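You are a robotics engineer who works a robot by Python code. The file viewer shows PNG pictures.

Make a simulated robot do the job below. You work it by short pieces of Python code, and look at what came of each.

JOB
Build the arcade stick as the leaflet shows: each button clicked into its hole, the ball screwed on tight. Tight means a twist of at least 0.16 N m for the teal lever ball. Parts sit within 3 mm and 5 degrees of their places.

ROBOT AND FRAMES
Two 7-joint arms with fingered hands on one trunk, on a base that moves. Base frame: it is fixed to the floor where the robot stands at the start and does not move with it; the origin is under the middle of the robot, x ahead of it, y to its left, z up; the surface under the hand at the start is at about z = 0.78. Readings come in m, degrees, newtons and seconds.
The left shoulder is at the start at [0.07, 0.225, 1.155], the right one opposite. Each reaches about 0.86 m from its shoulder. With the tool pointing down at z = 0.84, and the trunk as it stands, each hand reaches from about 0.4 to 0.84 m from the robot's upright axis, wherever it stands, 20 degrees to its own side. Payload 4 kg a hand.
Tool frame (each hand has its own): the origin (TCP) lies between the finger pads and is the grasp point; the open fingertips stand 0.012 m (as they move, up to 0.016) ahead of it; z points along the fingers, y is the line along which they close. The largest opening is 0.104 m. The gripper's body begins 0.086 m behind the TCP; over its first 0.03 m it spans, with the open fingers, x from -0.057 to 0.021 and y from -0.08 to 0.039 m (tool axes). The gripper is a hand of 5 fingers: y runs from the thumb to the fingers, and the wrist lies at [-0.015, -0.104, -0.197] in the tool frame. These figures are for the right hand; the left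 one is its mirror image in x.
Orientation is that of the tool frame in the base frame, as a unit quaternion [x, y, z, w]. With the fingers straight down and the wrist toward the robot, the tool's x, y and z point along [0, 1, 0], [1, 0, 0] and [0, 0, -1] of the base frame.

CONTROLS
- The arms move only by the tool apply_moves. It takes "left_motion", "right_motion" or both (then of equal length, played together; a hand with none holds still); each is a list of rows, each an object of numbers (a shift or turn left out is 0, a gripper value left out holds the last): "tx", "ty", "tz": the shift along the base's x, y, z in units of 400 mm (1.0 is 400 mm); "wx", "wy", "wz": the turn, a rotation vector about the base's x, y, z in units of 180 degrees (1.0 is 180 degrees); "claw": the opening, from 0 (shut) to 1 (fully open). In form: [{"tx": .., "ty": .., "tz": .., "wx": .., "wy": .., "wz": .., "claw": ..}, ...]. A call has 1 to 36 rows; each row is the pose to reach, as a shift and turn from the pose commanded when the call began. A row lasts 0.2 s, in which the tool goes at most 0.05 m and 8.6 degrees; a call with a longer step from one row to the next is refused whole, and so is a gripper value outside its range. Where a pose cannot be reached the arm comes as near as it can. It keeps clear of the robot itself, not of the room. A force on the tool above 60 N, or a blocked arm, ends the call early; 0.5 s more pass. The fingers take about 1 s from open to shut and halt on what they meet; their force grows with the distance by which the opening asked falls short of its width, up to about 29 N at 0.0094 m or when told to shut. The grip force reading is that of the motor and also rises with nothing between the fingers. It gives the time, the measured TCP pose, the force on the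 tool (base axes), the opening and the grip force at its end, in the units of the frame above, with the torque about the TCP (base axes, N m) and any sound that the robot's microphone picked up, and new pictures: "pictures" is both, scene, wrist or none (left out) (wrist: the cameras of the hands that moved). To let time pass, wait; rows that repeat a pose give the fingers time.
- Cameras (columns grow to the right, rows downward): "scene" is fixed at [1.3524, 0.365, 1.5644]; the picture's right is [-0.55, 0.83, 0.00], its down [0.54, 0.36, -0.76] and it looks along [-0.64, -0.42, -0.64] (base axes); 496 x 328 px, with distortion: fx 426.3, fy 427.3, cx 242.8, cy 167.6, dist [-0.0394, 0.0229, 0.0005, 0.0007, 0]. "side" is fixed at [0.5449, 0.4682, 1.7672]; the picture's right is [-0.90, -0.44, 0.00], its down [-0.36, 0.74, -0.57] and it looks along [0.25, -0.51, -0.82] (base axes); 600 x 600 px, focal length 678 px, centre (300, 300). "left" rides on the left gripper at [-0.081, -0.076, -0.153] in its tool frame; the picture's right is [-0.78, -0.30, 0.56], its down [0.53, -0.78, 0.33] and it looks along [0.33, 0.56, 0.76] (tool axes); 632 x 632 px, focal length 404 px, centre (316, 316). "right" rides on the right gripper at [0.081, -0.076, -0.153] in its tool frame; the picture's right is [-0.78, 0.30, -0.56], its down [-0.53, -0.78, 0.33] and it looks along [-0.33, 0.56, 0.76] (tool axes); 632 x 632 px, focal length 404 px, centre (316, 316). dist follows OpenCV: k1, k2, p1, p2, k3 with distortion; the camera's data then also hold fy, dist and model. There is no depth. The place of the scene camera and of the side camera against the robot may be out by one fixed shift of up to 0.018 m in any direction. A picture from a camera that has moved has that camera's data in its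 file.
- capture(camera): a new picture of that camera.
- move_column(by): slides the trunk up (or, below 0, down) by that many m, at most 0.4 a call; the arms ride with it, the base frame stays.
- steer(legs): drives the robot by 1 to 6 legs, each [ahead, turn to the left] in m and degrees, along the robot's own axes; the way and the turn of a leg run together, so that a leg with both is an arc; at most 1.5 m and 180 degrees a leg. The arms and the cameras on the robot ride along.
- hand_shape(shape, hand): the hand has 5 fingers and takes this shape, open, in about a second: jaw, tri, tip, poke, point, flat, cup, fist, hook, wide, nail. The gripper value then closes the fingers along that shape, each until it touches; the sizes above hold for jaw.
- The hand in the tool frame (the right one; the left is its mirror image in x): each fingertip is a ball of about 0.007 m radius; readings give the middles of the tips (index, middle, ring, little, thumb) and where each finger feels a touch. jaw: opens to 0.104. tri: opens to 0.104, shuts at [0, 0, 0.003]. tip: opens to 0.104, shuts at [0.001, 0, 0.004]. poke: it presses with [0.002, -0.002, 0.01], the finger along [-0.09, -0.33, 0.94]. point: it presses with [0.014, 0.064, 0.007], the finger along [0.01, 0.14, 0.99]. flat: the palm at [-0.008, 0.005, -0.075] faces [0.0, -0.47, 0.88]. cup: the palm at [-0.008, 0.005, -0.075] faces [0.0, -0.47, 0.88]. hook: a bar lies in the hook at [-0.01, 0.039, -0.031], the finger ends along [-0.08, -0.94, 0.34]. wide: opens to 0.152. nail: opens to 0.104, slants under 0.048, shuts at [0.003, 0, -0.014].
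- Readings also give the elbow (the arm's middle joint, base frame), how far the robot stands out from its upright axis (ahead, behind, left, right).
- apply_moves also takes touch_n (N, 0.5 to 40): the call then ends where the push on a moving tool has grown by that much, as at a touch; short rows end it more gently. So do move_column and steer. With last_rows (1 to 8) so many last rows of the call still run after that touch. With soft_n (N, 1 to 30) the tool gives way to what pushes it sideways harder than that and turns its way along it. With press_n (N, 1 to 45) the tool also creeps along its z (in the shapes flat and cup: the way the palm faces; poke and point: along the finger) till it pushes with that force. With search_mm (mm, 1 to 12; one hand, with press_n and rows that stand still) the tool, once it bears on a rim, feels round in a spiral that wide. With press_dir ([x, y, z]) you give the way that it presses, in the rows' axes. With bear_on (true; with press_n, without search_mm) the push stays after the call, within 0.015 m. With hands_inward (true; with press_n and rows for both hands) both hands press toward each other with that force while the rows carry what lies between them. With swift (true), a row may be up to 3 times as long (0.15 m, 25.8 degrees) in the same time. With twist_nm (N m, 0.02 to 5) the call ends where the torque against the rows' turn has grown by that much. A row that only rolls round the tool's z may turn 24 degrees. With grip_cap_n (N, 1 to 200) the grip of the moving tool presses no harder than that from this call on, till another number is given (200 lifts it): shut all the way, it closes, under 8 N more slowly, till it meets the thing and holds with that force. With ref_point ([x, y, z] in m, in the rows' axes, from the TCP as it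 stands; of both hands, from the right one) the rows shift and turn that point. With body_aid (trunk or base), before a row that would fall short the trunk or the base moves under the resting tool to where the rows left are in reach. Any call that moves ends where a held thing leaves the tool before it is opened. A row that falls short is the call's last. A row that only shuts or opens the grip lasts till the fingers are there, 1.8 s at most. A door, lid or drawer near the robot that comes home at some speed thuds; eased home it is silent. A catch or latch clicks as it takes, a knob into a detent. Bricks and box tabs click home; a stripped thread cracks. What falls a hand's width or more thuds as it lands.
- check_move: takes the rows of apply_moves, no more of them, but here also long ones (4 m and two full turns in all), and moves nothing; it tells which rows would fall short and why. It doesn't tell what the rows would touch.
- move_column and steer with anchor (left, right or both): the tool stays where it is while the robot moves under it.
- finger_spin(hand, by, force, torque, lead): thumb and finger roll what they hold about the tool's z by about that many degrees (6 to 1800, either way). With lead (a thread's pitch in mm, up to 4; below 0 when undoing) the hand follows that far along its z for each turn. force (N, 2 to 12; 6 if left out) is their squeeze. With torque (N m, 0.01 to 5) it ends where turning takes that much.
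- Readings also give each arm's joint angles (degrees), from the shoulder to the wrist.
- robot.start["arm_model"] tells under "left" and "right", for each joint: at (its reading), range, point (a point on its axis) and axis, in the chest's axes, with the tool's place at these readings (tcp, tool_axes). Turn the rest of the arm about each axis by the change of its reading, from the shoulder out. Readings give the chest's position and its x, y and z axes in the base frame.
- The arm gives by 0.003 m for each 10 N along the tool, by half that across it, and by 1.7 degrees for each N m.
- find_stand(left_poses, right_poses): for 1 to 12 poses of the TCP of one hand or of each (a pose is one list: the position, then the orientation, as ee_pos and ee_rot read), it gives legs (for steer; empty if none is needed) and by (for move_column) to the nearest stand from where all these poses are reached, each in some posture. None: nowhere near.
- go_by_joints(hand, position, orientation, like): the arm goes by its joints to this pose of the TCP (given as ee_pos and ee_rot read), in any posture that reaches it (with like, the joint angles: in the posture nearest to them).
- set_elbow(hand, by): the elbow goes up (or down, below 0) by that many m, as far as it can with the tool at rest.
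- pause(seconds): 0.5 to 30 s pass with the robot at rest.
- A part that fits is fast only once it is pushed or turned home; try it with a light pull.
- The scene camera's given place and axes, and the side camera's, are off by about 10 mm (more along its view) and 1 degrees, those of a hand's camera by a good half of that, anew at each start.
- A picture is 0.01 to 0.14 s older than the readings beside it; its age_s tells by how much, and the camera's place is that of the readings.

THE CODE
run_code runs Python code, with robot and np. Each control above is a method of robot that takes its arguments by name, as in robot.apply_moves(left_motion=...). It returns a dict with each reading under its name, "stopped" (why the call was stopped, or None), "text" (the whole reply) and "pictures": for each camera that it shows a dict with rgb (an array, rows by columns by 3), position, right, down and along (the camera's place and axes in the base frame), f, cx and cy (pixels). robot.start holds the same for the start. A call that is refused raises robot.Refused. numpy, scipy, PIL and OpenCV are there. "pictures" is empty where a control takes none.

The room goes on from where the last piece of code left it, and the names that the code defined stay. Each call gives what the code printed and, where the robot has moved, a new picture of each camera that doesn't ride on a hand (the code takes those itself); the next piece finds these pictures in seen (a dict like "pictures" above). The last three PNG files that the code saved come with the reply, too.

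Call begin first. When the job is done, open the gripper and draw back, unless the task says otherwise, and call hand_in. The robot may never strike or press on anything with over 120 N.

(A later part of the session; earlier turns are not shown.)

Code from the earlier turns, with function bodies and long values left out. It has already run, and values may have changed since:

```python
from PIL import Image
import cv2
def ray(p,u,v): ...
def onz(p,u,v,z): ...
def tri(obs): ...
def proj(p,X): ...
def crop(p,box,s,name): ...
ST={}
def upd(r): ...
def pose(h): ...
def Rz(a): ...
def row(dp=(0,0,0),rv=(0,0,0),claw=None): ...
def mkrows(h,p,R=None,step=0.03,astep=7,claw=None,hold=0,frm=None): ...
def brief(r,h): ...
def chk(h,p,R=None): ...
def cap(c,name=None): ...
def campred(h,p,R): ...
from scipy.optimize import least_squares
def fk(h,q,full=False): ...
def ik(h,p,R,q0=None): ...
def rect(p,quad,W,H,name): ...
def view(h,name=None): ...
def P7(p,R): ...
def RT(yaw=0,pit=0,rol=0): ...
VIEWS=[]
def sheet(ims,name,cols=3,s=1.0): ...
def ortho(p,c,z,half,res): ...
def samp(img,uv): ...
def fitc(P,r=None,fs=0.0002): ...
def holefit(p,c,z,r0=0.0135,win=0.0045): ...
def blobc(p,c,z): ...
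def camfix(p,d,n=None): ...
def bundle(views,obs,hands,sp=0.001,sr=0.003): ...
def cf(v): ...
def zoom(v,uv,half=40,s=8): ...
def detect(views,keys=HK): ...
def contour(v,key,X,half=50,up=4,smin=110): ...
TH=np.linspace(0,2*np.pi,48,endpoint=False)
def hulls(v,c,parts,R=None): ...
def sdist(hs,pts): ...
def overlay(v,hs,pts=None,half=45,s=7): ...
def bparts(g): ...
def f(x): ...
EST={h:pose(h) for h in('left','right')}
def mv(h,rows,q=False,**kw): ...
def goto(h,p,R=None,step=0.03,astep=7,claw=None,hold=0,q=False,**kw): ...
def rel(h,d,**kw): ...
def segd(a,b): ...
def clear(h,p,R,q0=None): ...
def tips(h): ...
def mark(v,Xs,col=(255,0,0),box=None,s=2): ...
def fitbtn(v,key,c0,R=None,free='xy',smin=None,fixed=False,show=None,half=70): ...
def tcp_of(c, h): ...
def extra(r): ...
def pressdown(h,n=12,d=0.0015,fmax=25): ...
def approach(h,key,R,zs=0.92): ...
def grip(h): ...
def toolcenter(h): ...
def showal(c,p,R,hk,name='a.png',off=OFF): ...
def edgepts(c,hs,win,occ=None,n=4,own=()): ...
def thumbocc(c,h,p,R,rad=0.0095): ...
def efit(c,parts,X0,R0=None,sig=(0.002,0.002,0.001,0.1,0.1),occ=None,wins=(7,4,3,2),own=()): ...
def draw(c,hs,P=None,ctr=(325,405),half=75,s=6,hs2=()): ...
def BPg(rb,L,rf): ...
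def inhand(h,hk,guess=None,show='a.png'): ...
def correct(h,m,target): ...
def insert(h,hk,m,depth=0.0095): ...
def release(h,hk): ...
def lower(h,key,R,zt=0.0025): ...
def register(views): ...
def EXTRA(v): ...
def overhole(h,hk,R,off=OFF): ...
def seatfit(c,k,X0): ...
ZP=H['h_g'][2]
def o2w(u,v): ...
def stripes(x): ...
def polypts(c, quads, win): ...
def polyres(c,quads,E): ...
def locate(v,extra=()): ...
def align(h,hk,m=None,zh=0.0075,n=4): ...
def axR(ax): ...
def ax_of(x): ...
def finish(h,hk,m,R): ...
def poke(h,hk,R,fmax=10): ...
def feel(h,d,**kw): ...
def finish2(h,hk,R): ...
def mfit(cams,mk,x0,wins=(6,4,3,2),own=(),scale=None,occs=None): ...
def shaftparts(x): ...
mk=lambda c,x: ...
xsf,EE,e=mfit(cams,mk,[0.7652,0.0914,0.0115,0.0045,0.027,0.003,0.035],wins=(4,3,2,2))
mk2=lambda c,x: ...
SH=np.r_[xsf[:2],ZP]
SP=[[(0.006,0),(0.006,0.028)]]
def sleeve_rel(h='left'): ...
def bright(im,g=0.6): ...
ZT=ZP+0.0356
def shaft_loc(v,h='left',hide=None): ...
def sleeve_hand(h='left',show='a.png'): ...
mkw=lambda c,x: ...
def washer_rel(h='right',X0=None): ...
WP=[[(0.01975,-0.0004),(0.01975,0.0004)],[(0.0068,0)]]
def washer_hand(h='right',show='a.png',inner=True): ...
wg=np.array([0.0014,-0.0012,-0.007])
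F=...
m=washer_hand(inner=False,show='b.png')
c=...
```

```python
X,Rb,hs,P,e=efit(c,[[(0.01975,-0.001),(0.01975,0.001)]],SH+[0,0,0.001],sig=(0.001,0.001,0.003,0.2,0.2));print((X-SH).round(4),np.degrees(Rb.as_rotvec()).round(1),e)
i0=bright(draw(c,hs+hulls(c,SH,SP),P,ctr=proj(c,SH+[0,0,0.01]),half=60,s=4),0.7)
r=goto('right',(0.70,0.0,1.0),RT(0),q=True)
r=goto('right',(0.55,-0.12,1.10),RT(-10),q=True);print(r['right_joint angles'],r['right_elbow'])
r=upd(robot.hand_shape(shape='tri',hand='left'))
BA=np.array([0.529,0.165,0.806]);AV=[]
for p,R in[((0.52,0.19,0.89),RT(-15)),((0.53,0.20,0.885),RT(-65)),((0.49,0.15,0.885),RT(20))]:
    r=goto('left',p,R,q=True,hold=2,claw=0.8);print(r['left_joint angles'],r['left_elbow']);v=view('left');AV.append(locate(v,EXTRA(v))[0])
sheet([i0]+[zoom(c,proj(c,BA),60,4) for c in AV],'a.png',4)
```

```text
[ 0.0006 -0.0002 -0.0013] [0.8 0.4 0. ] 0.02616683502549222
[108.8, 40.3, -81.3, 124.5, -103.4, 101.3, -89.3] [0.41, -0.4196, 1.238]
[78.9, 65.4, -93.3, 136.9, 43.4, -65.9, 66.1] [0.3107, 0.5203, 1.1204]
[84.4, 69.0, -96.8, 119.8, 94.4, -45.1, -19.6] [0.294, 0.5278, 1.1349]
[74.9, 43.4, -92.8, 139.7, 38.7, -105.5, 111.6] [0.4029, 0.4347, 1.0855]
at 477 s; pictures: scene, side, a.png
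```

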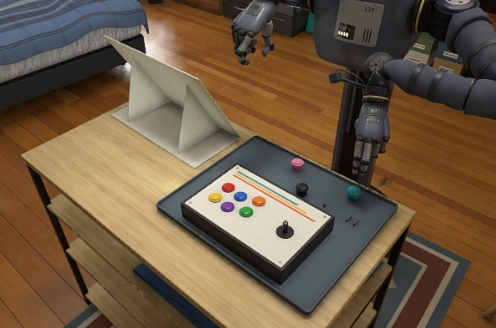

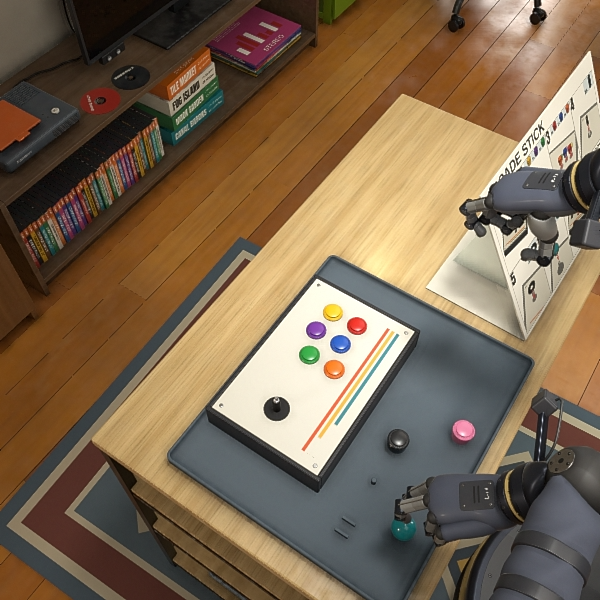

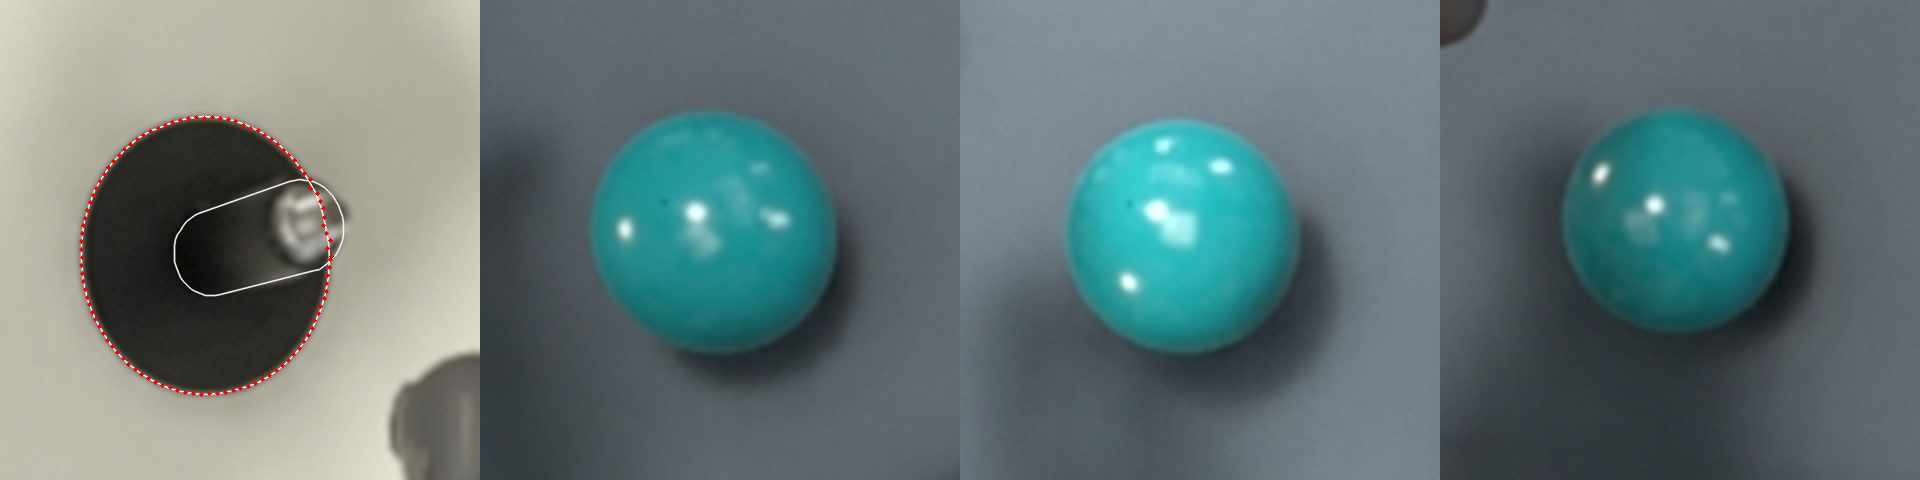

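```python
def sphull(c,X,r):
    d=np.array(X)-c['position'];L=np.linalg.norm(d);d/=L
    a=np.cross(d,[0,0,1.]);a/=np.linalg.norm(a);b=np.cross(d,a)
    cc=np.array(X)-d*r*r/L;rr=r*np.sqrt(1-r*r/L/L)
    return [proj(c,cc+rr*(np.cos(TH)[:,None]*a+np.sin(TH)[:,None]*b))]
xb,EE,e=mfit(AV,lambda c,x:sphull(c,x[:3],x[3]),[0.529,0.165,0.806,0.0175],wins=(8,5,3,2));print(xb.round(4),e)
def raysph(c,uv,X,r):
    o,d=ray(c,*uv);b=(o-X)@d;t=-b-np.sqrt(b*b-((o-X)@(o-X)-r*r));return (o+t*d-X)/r
for c,q in((AV[0],(664-480,201)),(AV[1],(1130-960,204))):
    uv=proj(c,BA).astype(int)-60+np.array(q)/4;print(raysph(c,uv,xb[:3],xb[3]).round(3))
ims=[draw(c,sphull(c,xb[:3],xb[3]),P,ctr=proj(c,xb[:3]),half=45,s=5) for c,I,P in EE]
sc=cap('scene');ims.append(zoom(sc,(353,192),15,15))
sheet(ims,'a.png',4)
```

```text
[0.5311 0.1645 0.8095 0.0176] 0.24642668714537308
[-0.041 -0.014  0.999]
[0.001 0.004 1.   ]
at 477 s; pictures: a.png
```

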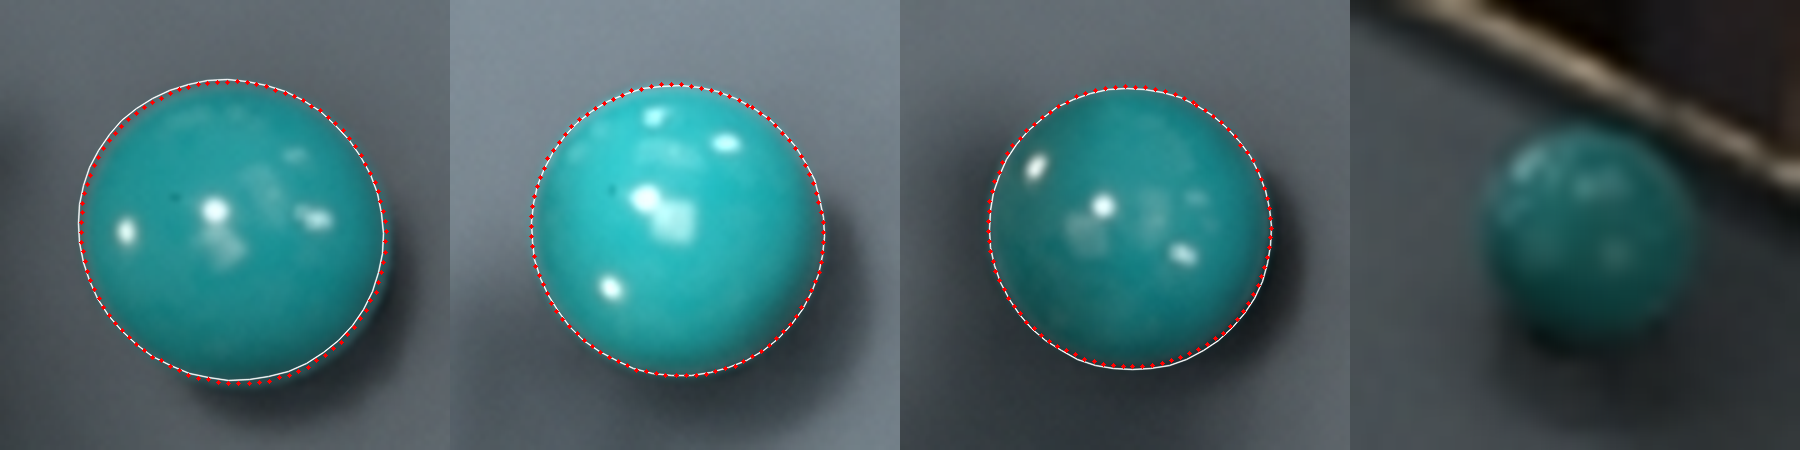

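```python
BA=xb[:3].copy();RB=0.0176
r=goto('left',BA+[0,0,0.08],RT(-30),q=True)
r=upd(robot.hand_shape(shape='tip',hand='left'))
Rb_=RT(-30)
r=goto('left',BA+[0,0,0.04],Rb_,step=0.012,claw=0.47,hold=3,q=True);print(r['left_fingertips'],r['left_width'],r['left_joint angles'])
def ballfit(c,X0,sig,occ=None,wins=(6,3,2)):
    x=np.array(X0,float)
    for w in wins:
        P=np.array([e[1] for e in edgepts(c,sphull(c,x,RB),w,occ)])
        s=least_squares(lambda x:np.r_[sdist(sphull(c,x,RB),P),(x-X0)/np.array(sig)],x,x_scale=1e-3,loss='soft_l1',f_scale=0.6);x=s.x
    return x,P,np.median(np.abs(s.fun[:-3]))
def tipocc(c,h,p,R,rad=0.0095):
    to=thumbocc(c,h,p,R,rad);T=p+R.apply(np.array(ST[h+'_fingertips'][0]));uv=proj(c,T);rr=0.008*c['f']/((T-c['position'])@c['along'])
    return lambda P:to(P)|(np.linalg.norm(P-uv,axis=1)<rr)
def ball_rel(h='left'):
    v=view(h);c=cf(v);p,R=tcp_of(c,h)
    X,P,e=ballfit(c,BA,(0.003,0.003,0.0002),tipocc(c,h,p,R))
    t=R.inv().apply(X-p);print('ball in tool',t.round(4),round(e,2),X.round(4),p.round(4),EST[h][0].round(4));return t,R,draw(c,sphull(c,X,RB),P,half=90,s=4.5)
t,R,i1=ball_rel()
bg=np.array([0.0002,-0.0003,0.0033])
r=rel('left',R.apply(t-bg),step=0.005,hold=2,touch_n=2.5)
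t,R,i2=ball_rel()
for it in range(3):
    if np.linalg.norm((t-bg)[[0,2]])<0.0006: break
    r=rel('left',R.apply(t-bg)*0.8,hold=2,q=True);t,R,i2=ball_rel()
sheet([i1,i2],'a.png',2)
```

```text
[[-0.0004, 0.0319, 0.0038], [0.0082, -0.004, -0.0466], [0.0247, -0.0069, -0.0546], [0.0365, -0.0075, -0.0613], [-0.0005, -0.0321, 0.0036]] 0.0481 [77.8, 61.7, -99.2, 129.8, 43.3, -52.4, 52.7]
ball in tool [0.0004 0.0006 0.0411] 0.24 [0.5321 0.1631 0.8098] [0.5314 0.1631 0.8509] [0.5309 0.1642 0.8495]
left t 485.5 stop None pos [0.5316, 0.164, 0.8139] rot [0.866, 0.499, -0.001, 0.001] F [0.0, 0.3, 0.1] M [0.0, -0.01, 0.01] w 0.0481 g 0.1
    left_mean force : [0.33, 0.45, 0.14]
    right_mean force : [-0.15, -0.22, 0.01]
    left joints allow a turn about the tool's z of : [30.0, -120.0]
ball in tool [-0.0005 -0.001   0.0024] 0.0 [0.5302 0.1628 0.8097] [0.5313 0.1627 0.8121] [0.5317 0.1639 0.8123]
ball in tool [ 0.0006 -0.0005  0.0034] 0.03 [0.5302 0.1634 0.8106] [0.5303 0.1626 0.8141] [0.531  0.1634 0.8131]
at 486 s; pictures: scene, side, a.png
```

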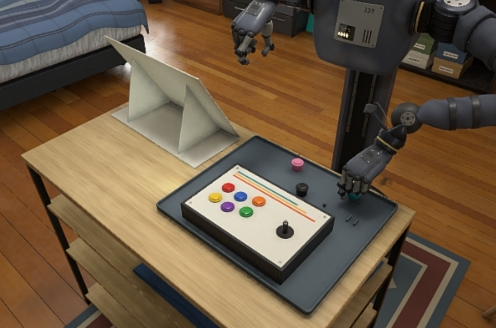

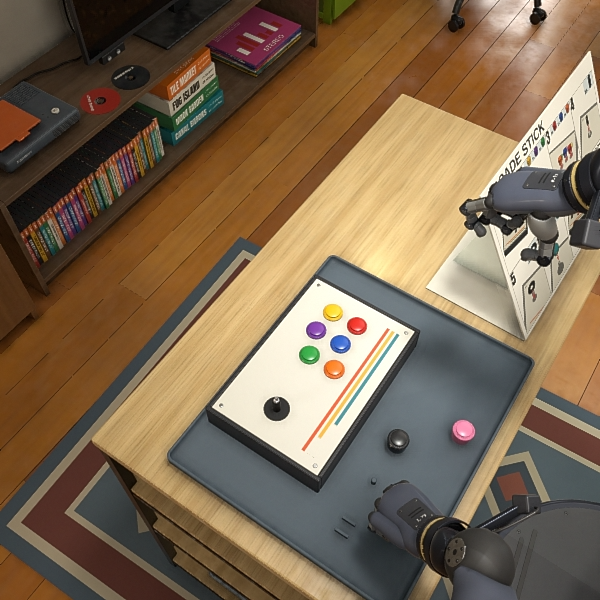

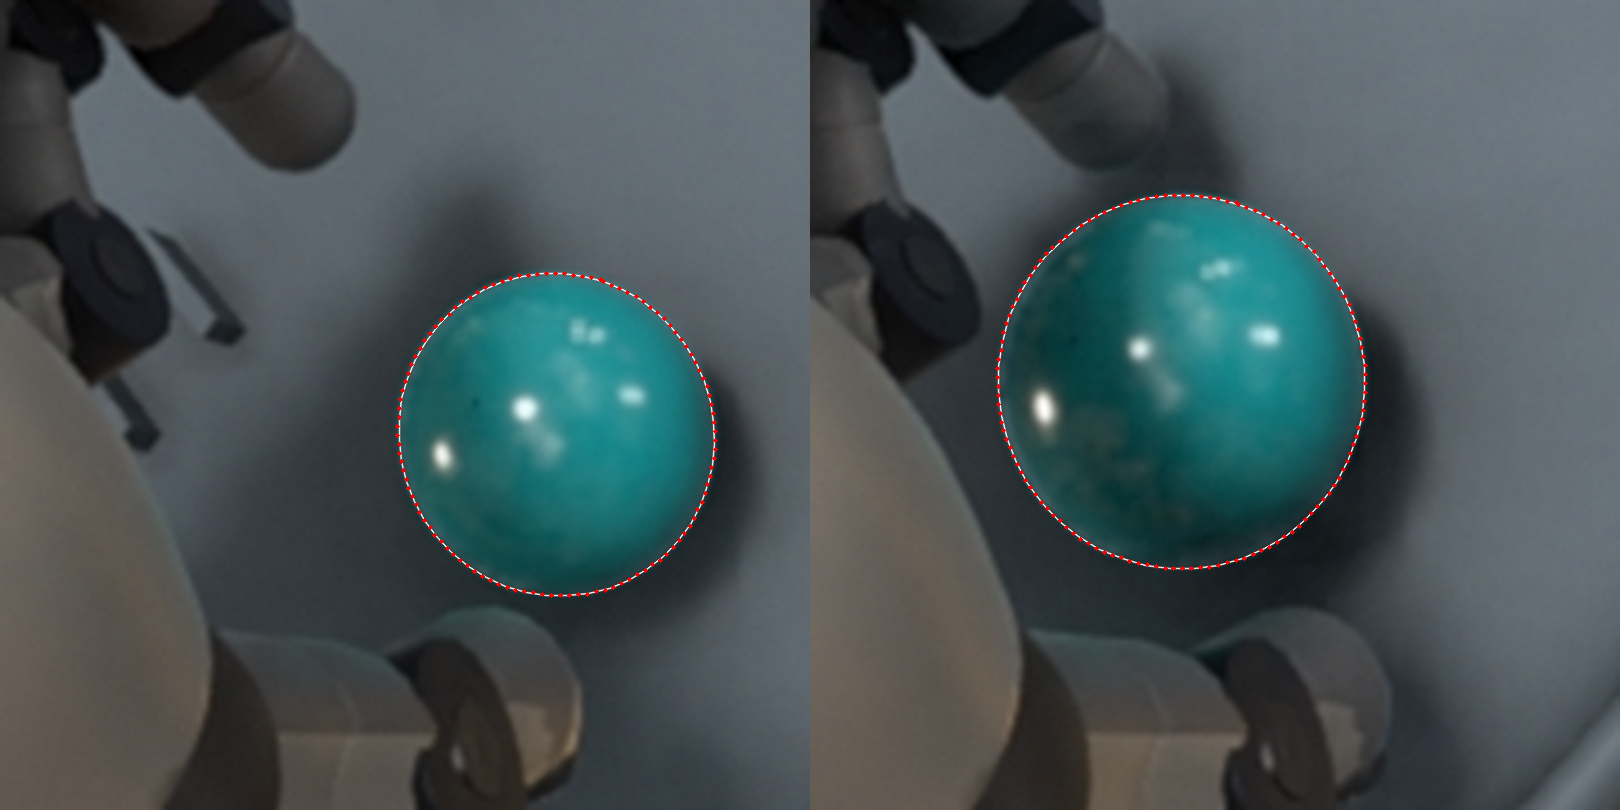

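```python
r=mv('left',[row(claw=0.0)]*3,grip_cap_n=7);print(r['left_fingertips'])
va=view('left')
r=rel('left',(0,0,0.012),step=0.003,hold=1,touch_n=4)
r=rel('left',(0,0,0.02),step=0.006,hold=1);print(r['left_fingertips'])
vb=view('left')
sheet([bright(zoom(x,(325,400),75,6),0.7) for x in(va,vb)],'a.png',2)
```

```text
left t 488.1 stop None pos [0.5309, 0.1626, 0.8133] rot [0.866, 0.499, -0.001, 0.001] F [-0.8, 0.1, 0.3] M [-0.03, 0.01, 0.0] w 0.0268 g 7.1
    left_mean force : [-0.44, 0.28, 0.18]
    left_touch : [[-0.0007, 0.0164, 0.0034], None, None, None, [0.0014, -0.0173, 0.0026]]
    right_mean force : [0.19, -0.03, 0.04]
    left joints allow a turn about the tool's z of : [30.0, -120.0]
[[0.0003, 0.0225, 0.0035], [0.0092, -0.0039, -0.0548], [0.0233, -0.0072, -0.0638], [0.0359, -0.008, -0.0676], [-0.0004, -0.0215, 0.003]]
left t 489.5 stop None pos [0.5321, 0.1629, 0.8263] rot [0.866, 0.499, -0.001, 0.001] F [0.4, 0.3, -0.5] M [0.01, -0.03, -0.02] w 0.0266 g 7.7
    left_touch : [[0.0004, 0.0171, 0.004], None, None, None, [0.0004, -0.0161, 0.0026]]
    left joints allow a turn about the tool's z of : [210.0, -120.0]
left t 490.6 stop None pos [0.5311, 0.1639, 0.8448] rot [0.866, 0.5, -0.001, 0.001] F [-0.9, 0.5, -0.1] M [0.0, 0.0, 0.0] w 0.0266 g 7.0
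    left_touch : [[-0.0004, 0.0171, 0.0038], None, None, None, [0.0016, -0.0159, 0.003]]
    left joints allow a turn about the tool's z of : [210.0, -120.0]
[[0.0003, 0.0225, 0.0035], [0.0096, -0.0027, -0.059], [0.0251, -0.0051, -0.0651], [0.0372, -0.0061, -0.0716], [-0.0004, -0.0215, 0.003]]
at 491 s; pictures: scene, side, a.png
```

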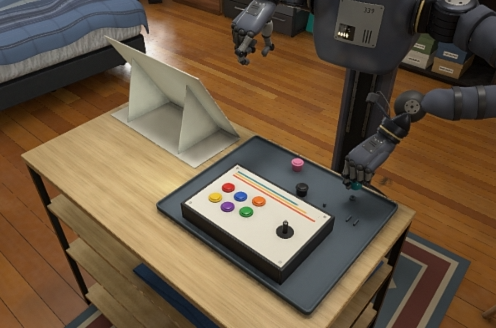

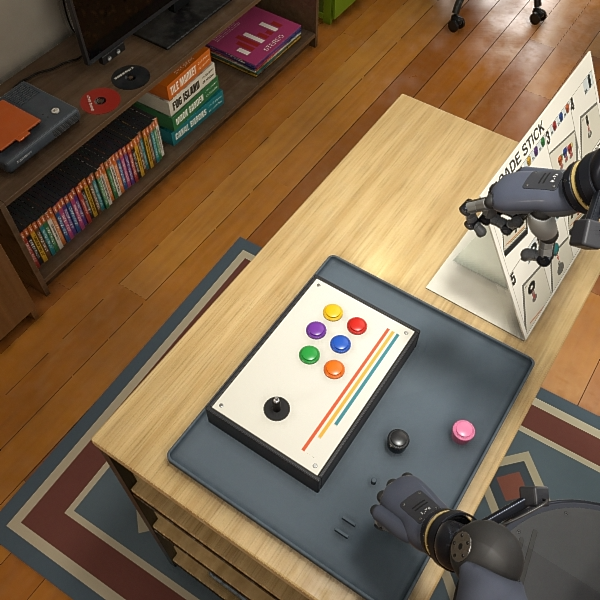

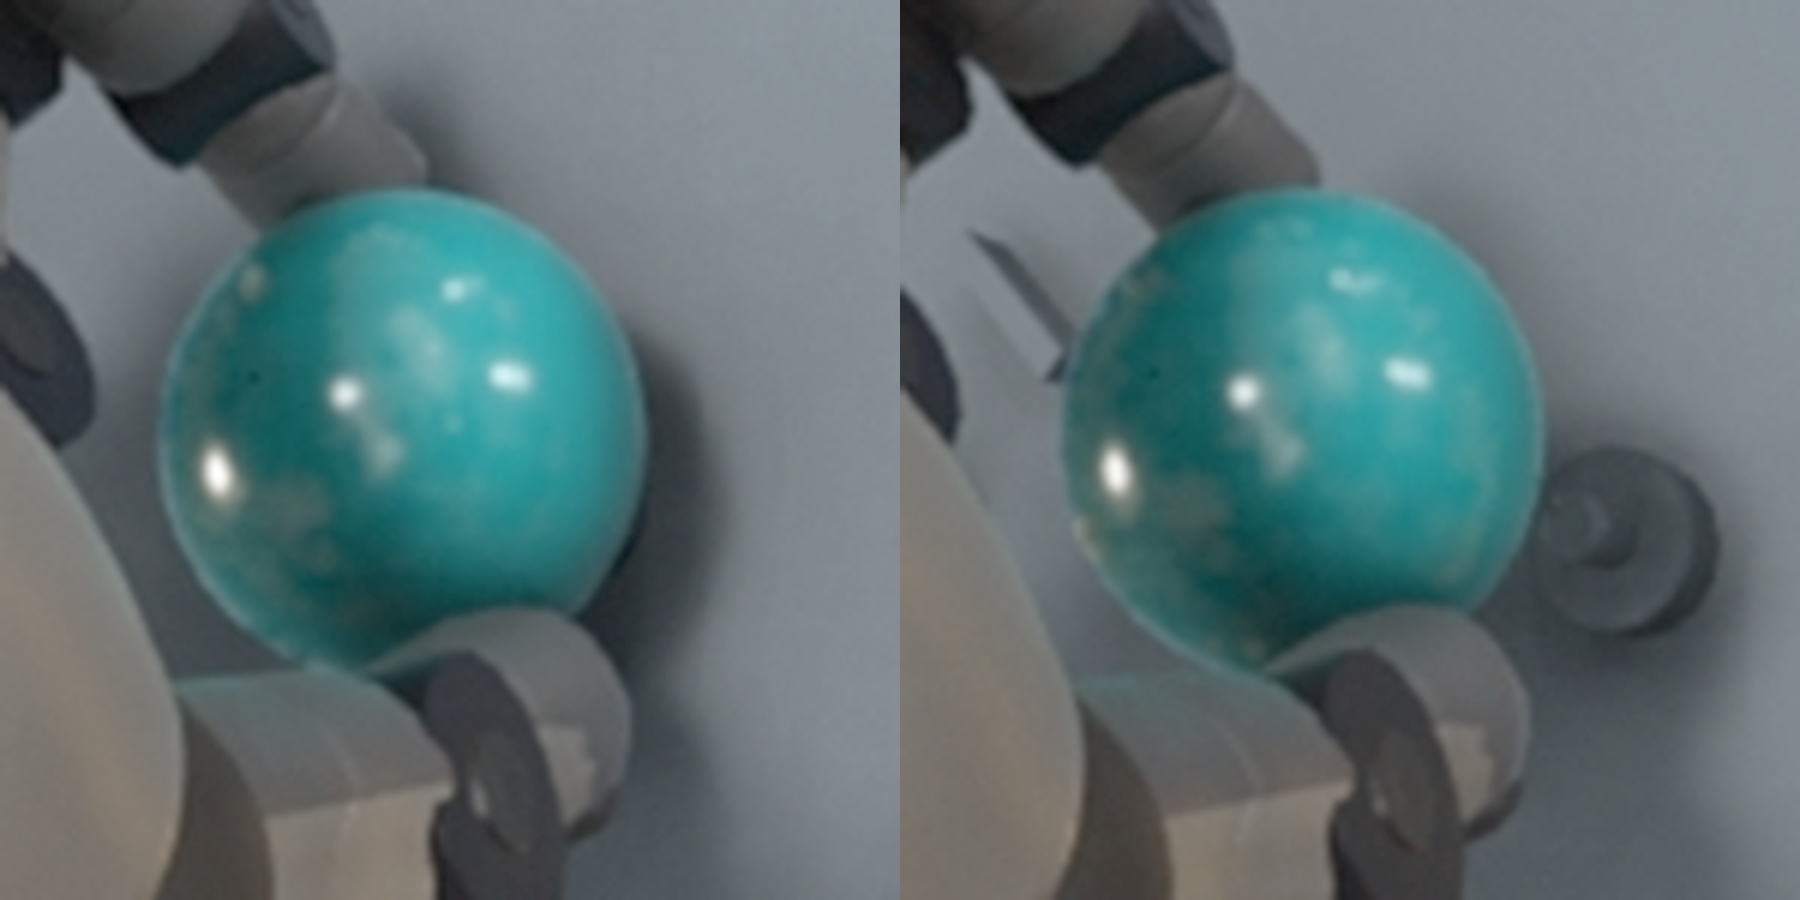

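```python
r=rel('left',(0,0,0.93-EST['left'][0][2]),step=0.012,q=True)
Rb2=RT(-30);bg=np.array([0.0004,0.0003,0.0033])
r=goto('left',np.r_[SH[:2],0.925]-Rb2.apply(bg),Rb2,step=0.015,q=True)
r=goto('left',np.r_[SH[:2],ZT+RB+0.012]-Rb2.apply(bg),Rb2,step=0.006,hold=2)
TT=[]
def ball_hand(h='left',show='a.png',sig=(0.001,0.001,0.0003)):
    v=view(h);c,n=locate(v,EXTRA(v));p,R=tcp_of(c,h)
    X,P,e=ballfit(c,p+R.apply(bg),sig,tipocc(c,h,p,R),wins=(4,3,2))
    T=ST.get(h+'_touch')
    if T and T[0] and T[4]: TT.append((np.array(T[0])+T[4])/2)
    # pole dot
    uv0=proj(c,X+[0,0,RB]);g=c['rgb'].astype('f4')[...,1];dg=cv2.GaussianBlur(g,(0,0),2.0)-cv2.GaussianBlur(g,(0,0),0.6)
    u,w=int(uv0[0]),int(uv0[1]);sub=dg[w-6:w+7,u-6:u+7];i,j=np.unravel_index(sub.argmax(),sub.shape);uvd=np.array([u-6+j+.5,w-6+i+.5])
    ax=raysph(c,uvd,X,RB)
    print(n,'tcp',p.round(4),'in tool',R.inv().apply(X-p).round(4),'touch mid',np.mean(TT,0).round(4) if TT else None,'dot tilt',np.degrees(ax[:2]).round(1),round(float(sub.max()),1),round(e,2),'centre-stud top',(X-np.r_[SH[:2],ZT]).round(4))
    im=draw(c,sphull(c,X,RB),np.r_[P,[uvd]],ctr=(345,410),half=80,s=6,hs2=hulls(c,SH,shaftparts(xsf)[2:]+SP+[[(0.02,0.001)]]))
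    sheet([bright(im,0.7),bright(zoom(c,(345,410),80,6),0.7)],show,2)
    return dict(p=p,R=R,bot=X,ax=np.array([0,0,1.]),dot=ax,c=c)
m=ball_hand()
```

```text
left t 497.8 stop None pos [0.7654, 0.0906, 0.9089] rot [0.866, 0.499, -0.001, 0.001] F [0.2, 0.3, -0.5] M [-0.02, 0.02, 0.04] w 0.0277 g 6.8
    left_mean force : [0.09, -0.38, -0.48]
    left_touch : [[-0.0015, 0.0172, 0.0038], None, None, None, [0.0007, -0.0167, 0.0031]]
    right_mean force : [-0.4, 0.07, 0.43]
    left joints allow a turn about the tool's z of : [60.0, -120.0]
(4, 62, 0.27) tcp [0.7648 0.0907 0.9087] in tool [0.0017 0.0003 0.0048] touch mid [-0.0004  0.0003  0.0034] dot tilt [ 2.9 -0.1] 6.7 0.26 centre-stud top [0.001  0.0012 0.0282]
at 498 s; pictures: scene, side, a.png
```

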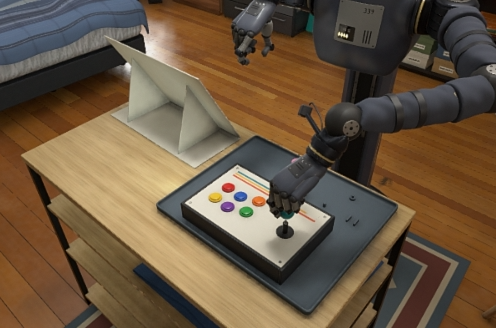

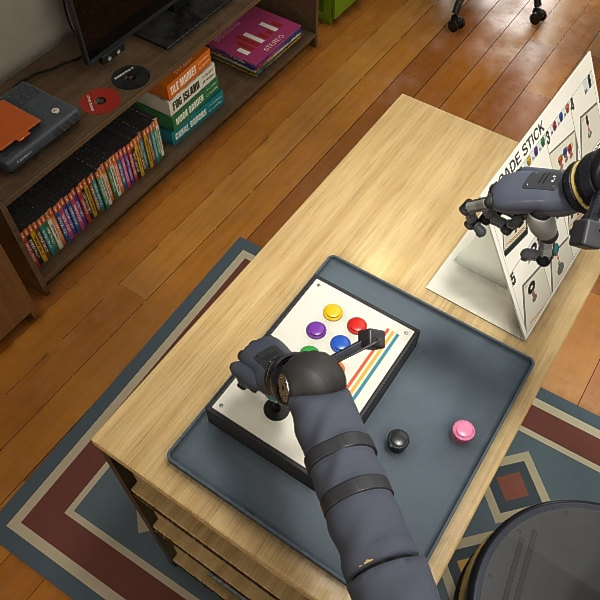

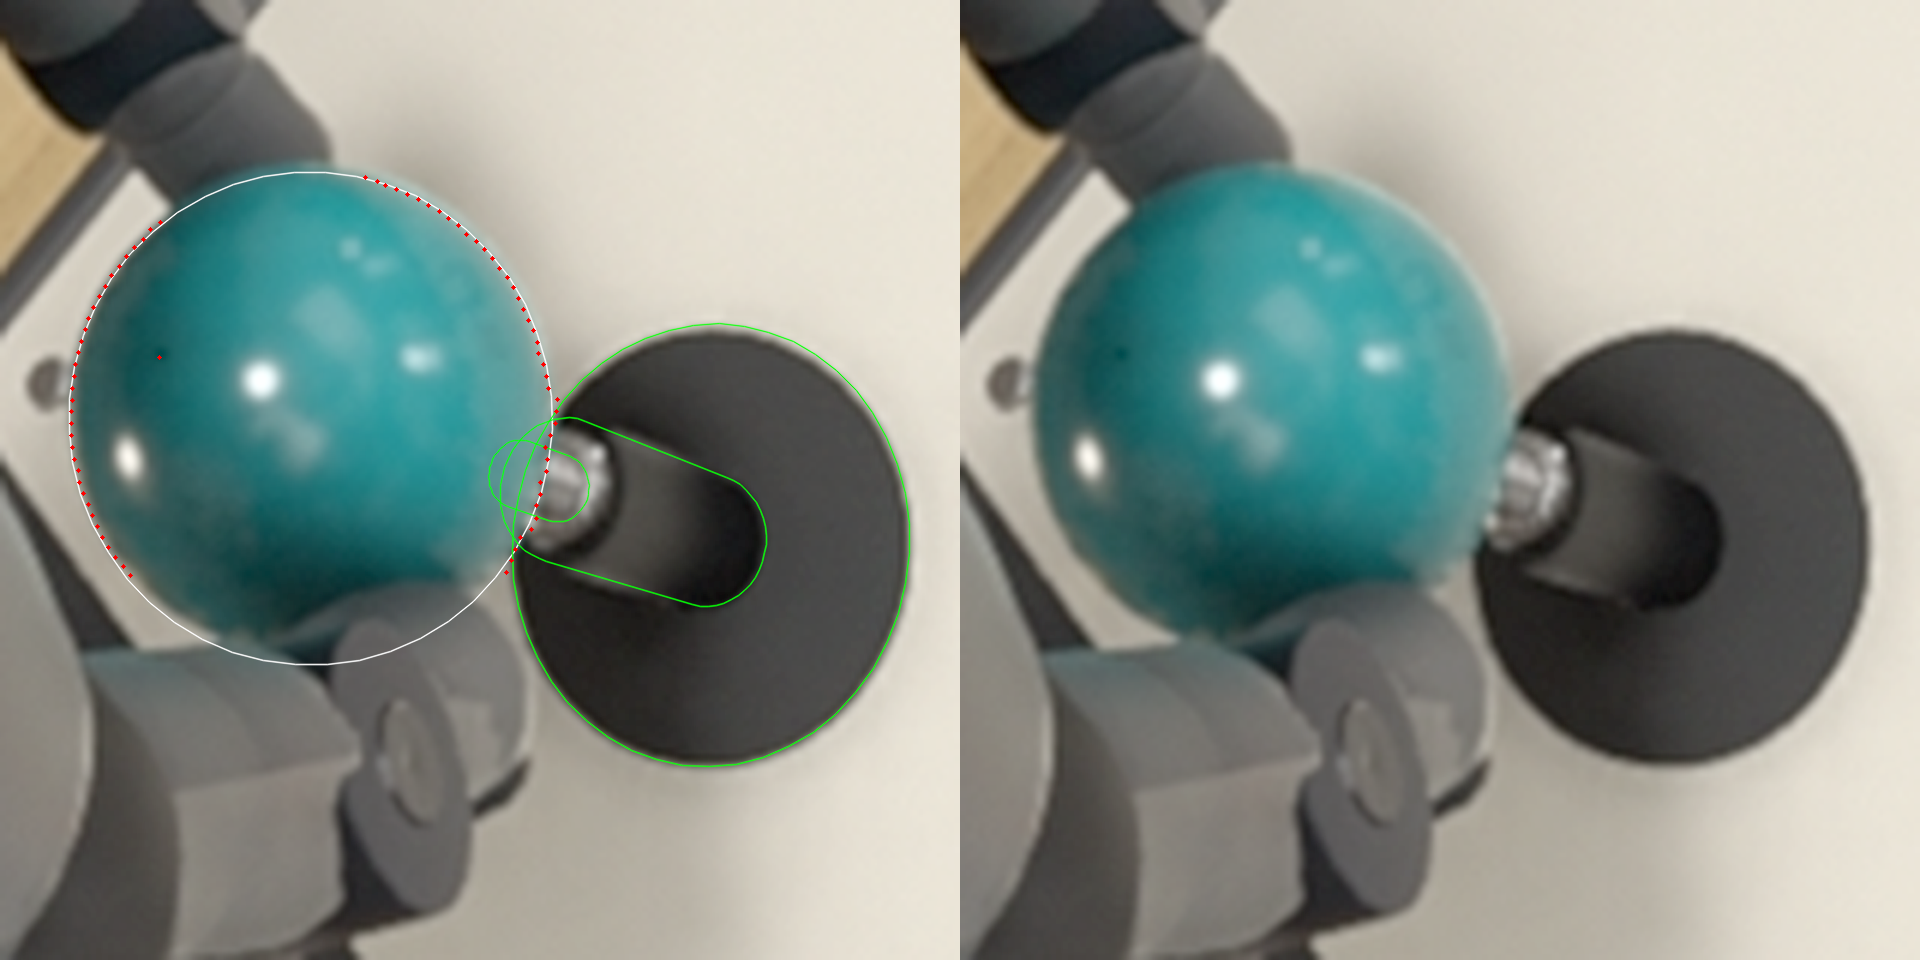

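```python
def ballfit2(c,p,R,zt,occ,wins=(4,3,2)):
    x=np.r_[bg[:2],RB]
    mk=lambda x:sphull(c,p+R.apply([x[0],x[1],zt]),x[2])
    for w in wins:
        P=np.array([e[1] for e in edgepts(c,mk(x),w,occ)])
        s=least_squares(lambda x:np.r_[sdist(mk(x),P),(x[2]-RB)/0.0003],x,x_scale=1e-3,loss='soft_l1',f_scale=0.6);x=s.x
    return x
for vv in(va,vb,VIEWS[-1]):
    c=cf(vv);p,R=tcp_of(c,'left');print(ballfit2(c,p,R,0.0033,thumbocc(c,'left',p,R)).round(4))
```

```text
[0.0007 0.0002 0.0177]
[0.0003 0.0004 0.0174]
[ 0.0009 -0.      0.0173]
at 498 s; pictures: none, as the robot has not moved
```

```python
bg=np.array([0.0006,0.0002,0.0033])
def ball_now(h='left',show=None):
    v=view(h);c,n=locate(v,EXTRA(v));p,R=tcp_of(c,h)
    x=ballfit2(c,p,R,bg[2],thumbocc(c,h,p,R));X=p+R.apply([x[0],x[1],bg[2]]);X0=p+R.apply(bg)
    print(n,'tcp',p.round(4),'fit',x.round(4),'centre-stud top',(X0-np.r_[SH[:2],ZT]).round(4),(X-np.r_[SH[:2],ZT]).round(4),'tool tilt',np.degrees(R.apply([0,0,1])[:2]).round(1))
    if show:
        im=draw(c,sphull(c,X,RB),None,ctr=(345,410),half=80,s=6,hs2=hulls(c,SH,shaftparts(xsf)[2:]+SP+[[(0.02,0.001)]]))
        sheet([bright(im,0.7),bright(zoom(c,(345,410),80,6),0.7)],show,2)
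    return dict(p=p,R=R,bot=X0,fit=X,ax=np.array([0,0,1.]),c=c)
m=ball_now()
for it in range(4):
    d=np.r_[SH[:2],ZT+RB+0.002]-m['bot']
    if it and np.linalg.norm(d[:2])<0.0004: break
    rel('left',d*(1 if it==0 else 0.8),step=0.004,hold=2,q=True);m=ball_now()
for i in range(12):
    F=feel('left',(0,0,-0.001))
    if F[2]>1.5 or 'heard' in ST['text']: break
m=ball_now(show='a.png')
```

```text
(4, 62, 0.27) tcp [0.7648 0.0907 0.9087] fit [ 0.0009 -0.      0.0173] centre-stud top [0.0004 0.0003 0.0297] [0.0003 0.0006 0.0297] tool tilt [-0. -0.]
(4, 63, 0.33) tcp [0.764  0.0904 0.8984] fit [ 0.0006 -0.      0.0174] centre-stud top [-0.0004 -0.0001  0.0194] [-0.0006  0.0001  0.0194] tool tilt [ 0.  -0.1]
(4, 61, 0.28) tcp [0.765  0.0912 0.8989] fit [ 0.0007 -0.      0.0174] centre-stud top [0.0006 0.0008 0.0199] [0.0005 0.001  0.0199] tool tilt [-0.  -0.1]
(4, 62, 0.26) tcp [0.765  0.0896 0.8988] fit [-0.0002 -0.0003  0.0173] centre-stud top [ 0.0006 -0.0008  0.0198] [-0.0003 -0.0013  0.0198] tool tilt [-0.  -0.1]
(4, 62, 0.3) tcp [0.7646 0.0907 0.8984] fit [ 0.0002 -0.0003  0.0174] centre-stud top [0.0002 0.0002 0.0195] [-0.0004  0.0002  0.0195] tool tilt [-0.  -0.1]
[ 0.  0. -1.] [0.7648, 0.09, 0.8982] F [-0.08  0.22 -0.17] Ftool [ 0.2 -0.2  0.2] M [0.0, 0.01, 0.0] {'left_touch': [[0.0, 0.0171, 0.0039], None, None, None, [0.0008, -0.0177, 0.003]]}
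[ 0.  0. -1.] [0.7635, 0.0899, 0.8964] F [ 0.52 -0.52 -0.25] Ftool [-0.2  0.7  0.3] M [-0.05, -0.01, -0.03] {'left_touch': [[-0.0001, 0.0177, 0.0039], None, None, None, [0.0011, -0.0161, 0.0039]]}
[ 0.  0. -1.] [0.7637, 0.09, 0.896] F [ 0.36 -0.07 -0.34] Ftool [0.1 0.3 0.3] M [0.01, 0.0, -0.03] {'left_touch': [[0.0001, 0.0165, 0.0038], None, None, None, [0.0007, -0.0154, 0.0039]]}
[ 0.  0. -1.] [0.7639, 0.0905, 0.8943] F [0.49 0.25 1.08] Ftool [ 0.5  0.3 -1.1] M [0.03, 0.01, 0.02] {'left_touch': [[0.0005, 0.0166, 0.0042], None, None, None, [0.0007, -0.0159, 0.0039]]}
[ 0.  0. -1.] [0.764, 0.0903, 0.894] F [-0.12  0.22  2.15] Ftool [ 0.1 -0.2 -2.2] M [-0.01, -0.04, -0.03] {'left_touch': [[0.0002, 0.0173, 0.0037], None, None, None, [0.0006, -0.0163, 0.003]]}
(4, 63, 0.31) tcp [0.7641 0.0903 0.8944] fit [0.001  0.0005 0.0175] centre-stud top [-0.0003 -0.0002  0.0154] [ 0.0002 -0.      0.0154] tool tilt [ 0.  -0.1]
at 508 s; pictures: scene, side, a.png
```

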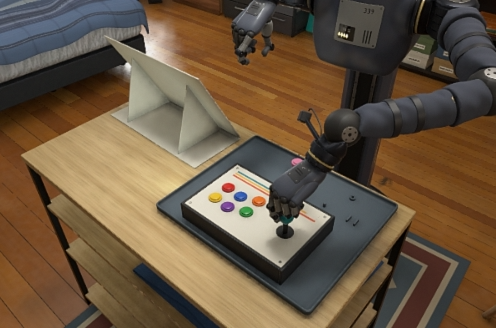

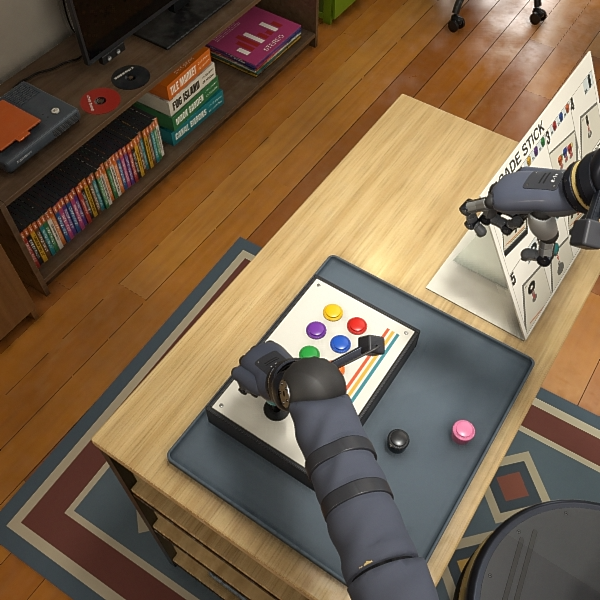

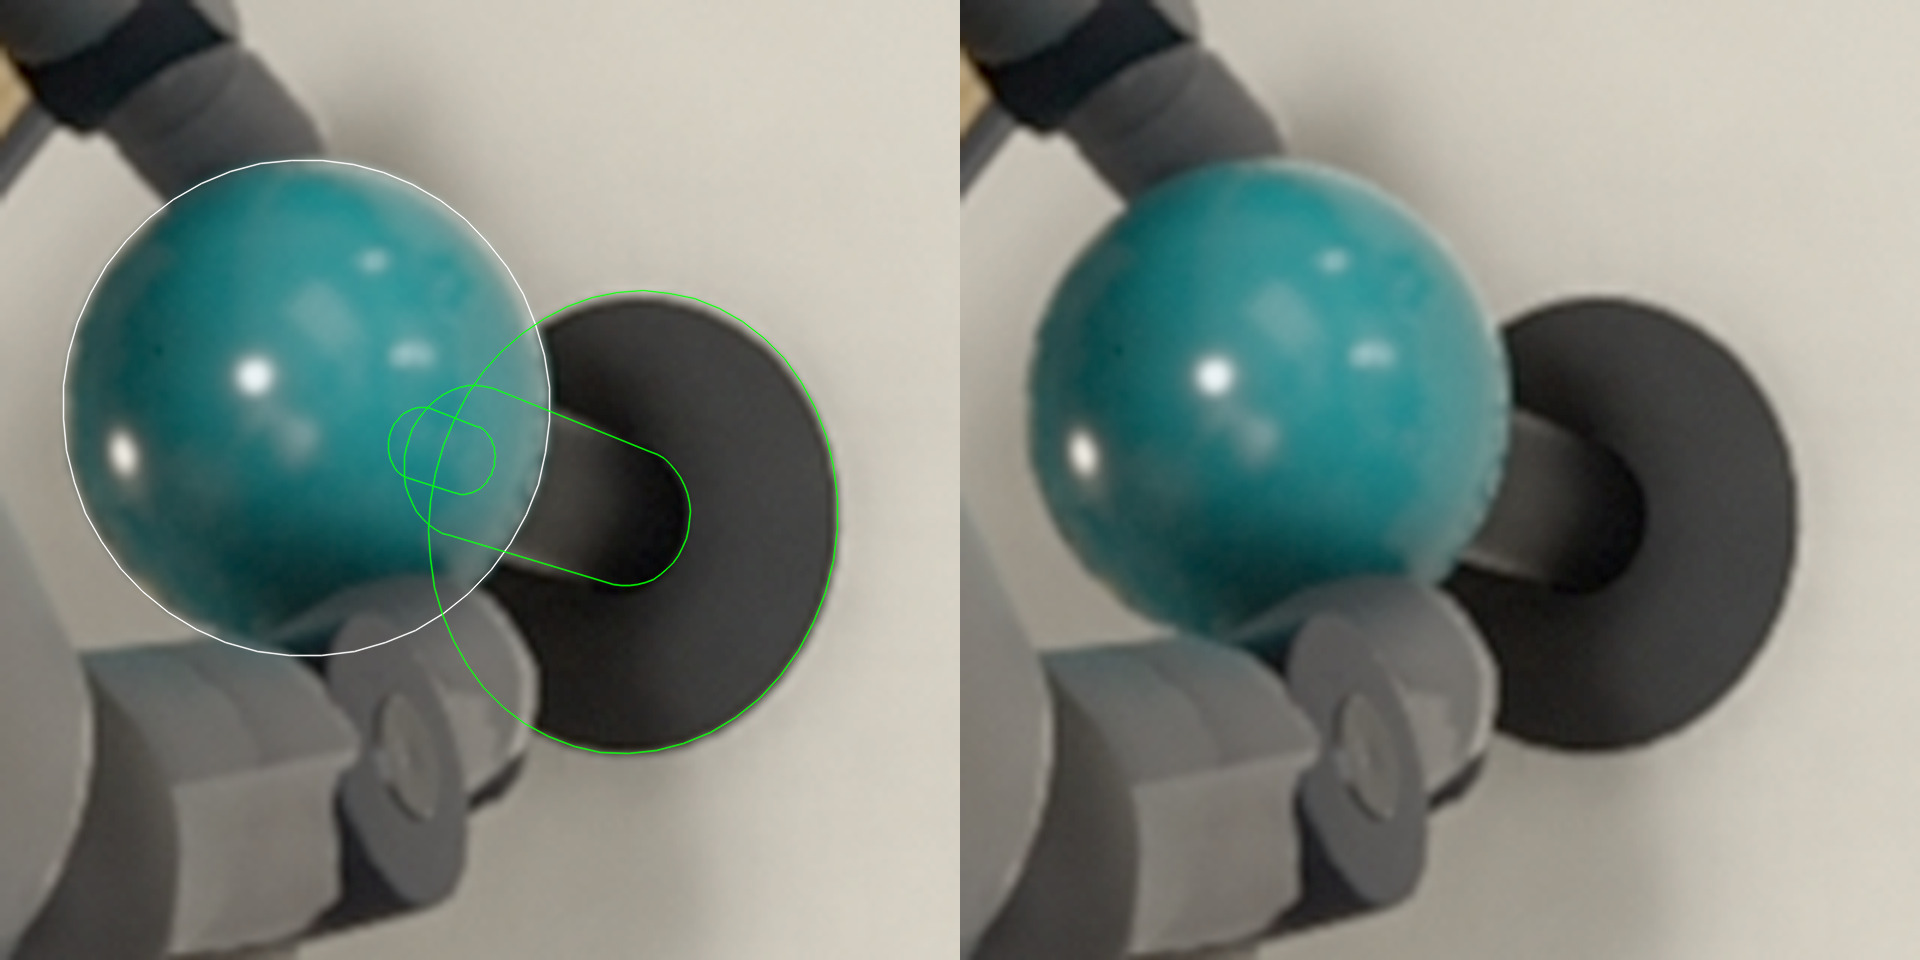

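```python
def turnrows(deg,step=4,dz=0,hold=0):
    n=int(np.ceil(abs(deg)/step));rows=[row((0,0,dz*i/n),(0,0,np.radians(deg)*i/n)) for i in range(1,n+1)];return rows+[rows[-1]]*hold
print(robot.check_move(left_motion=turnrows(-50))['text'].split('\n')[0],robot.check_move(left_motion=turnrows(70))['text'].split('\n')[0])
refp=lambda:[float(x) for x in EST['left'][1].apply(bg)]
r=mv('left',turnrows(-45,3,hold=2),twist_nm=0.12,ref_point=refp())
m=ball_now(show='a.png')
```

```text
every row is in reach every row is in reach
left t 511.0 stop None pos [0.7635, 0.0906, 0.894] rot [0.991, 0.133, 0.002, 0.001] F [1.9, 1.0, 1.3] M [-0.01, 0.02, 0.04] w 0.0272 g 6.8
    left_mean force : [1.88, 0.79, 0.69]
    left_touch : [[-0.0005, 0.0178, 0.0043], None, None, None, [0.0012, -0.0159, 0.0028]]
    right_mean force : [0.15, -0.32, -0.08]
    left joints allow a turn about the tool's z of : [20.0, -160.0]
(6, 179, 0.16) tcp [0.7633 0.091  0.8939] fit [0.0017 0.0005 0.0174] centre-stud top [-0.0009  0.0001  0.0149] [0.0002 0.0001 0.0149] tool tilt [ 0.3 -0.1]
at 511 s; pictures: scene, side, a.png
```

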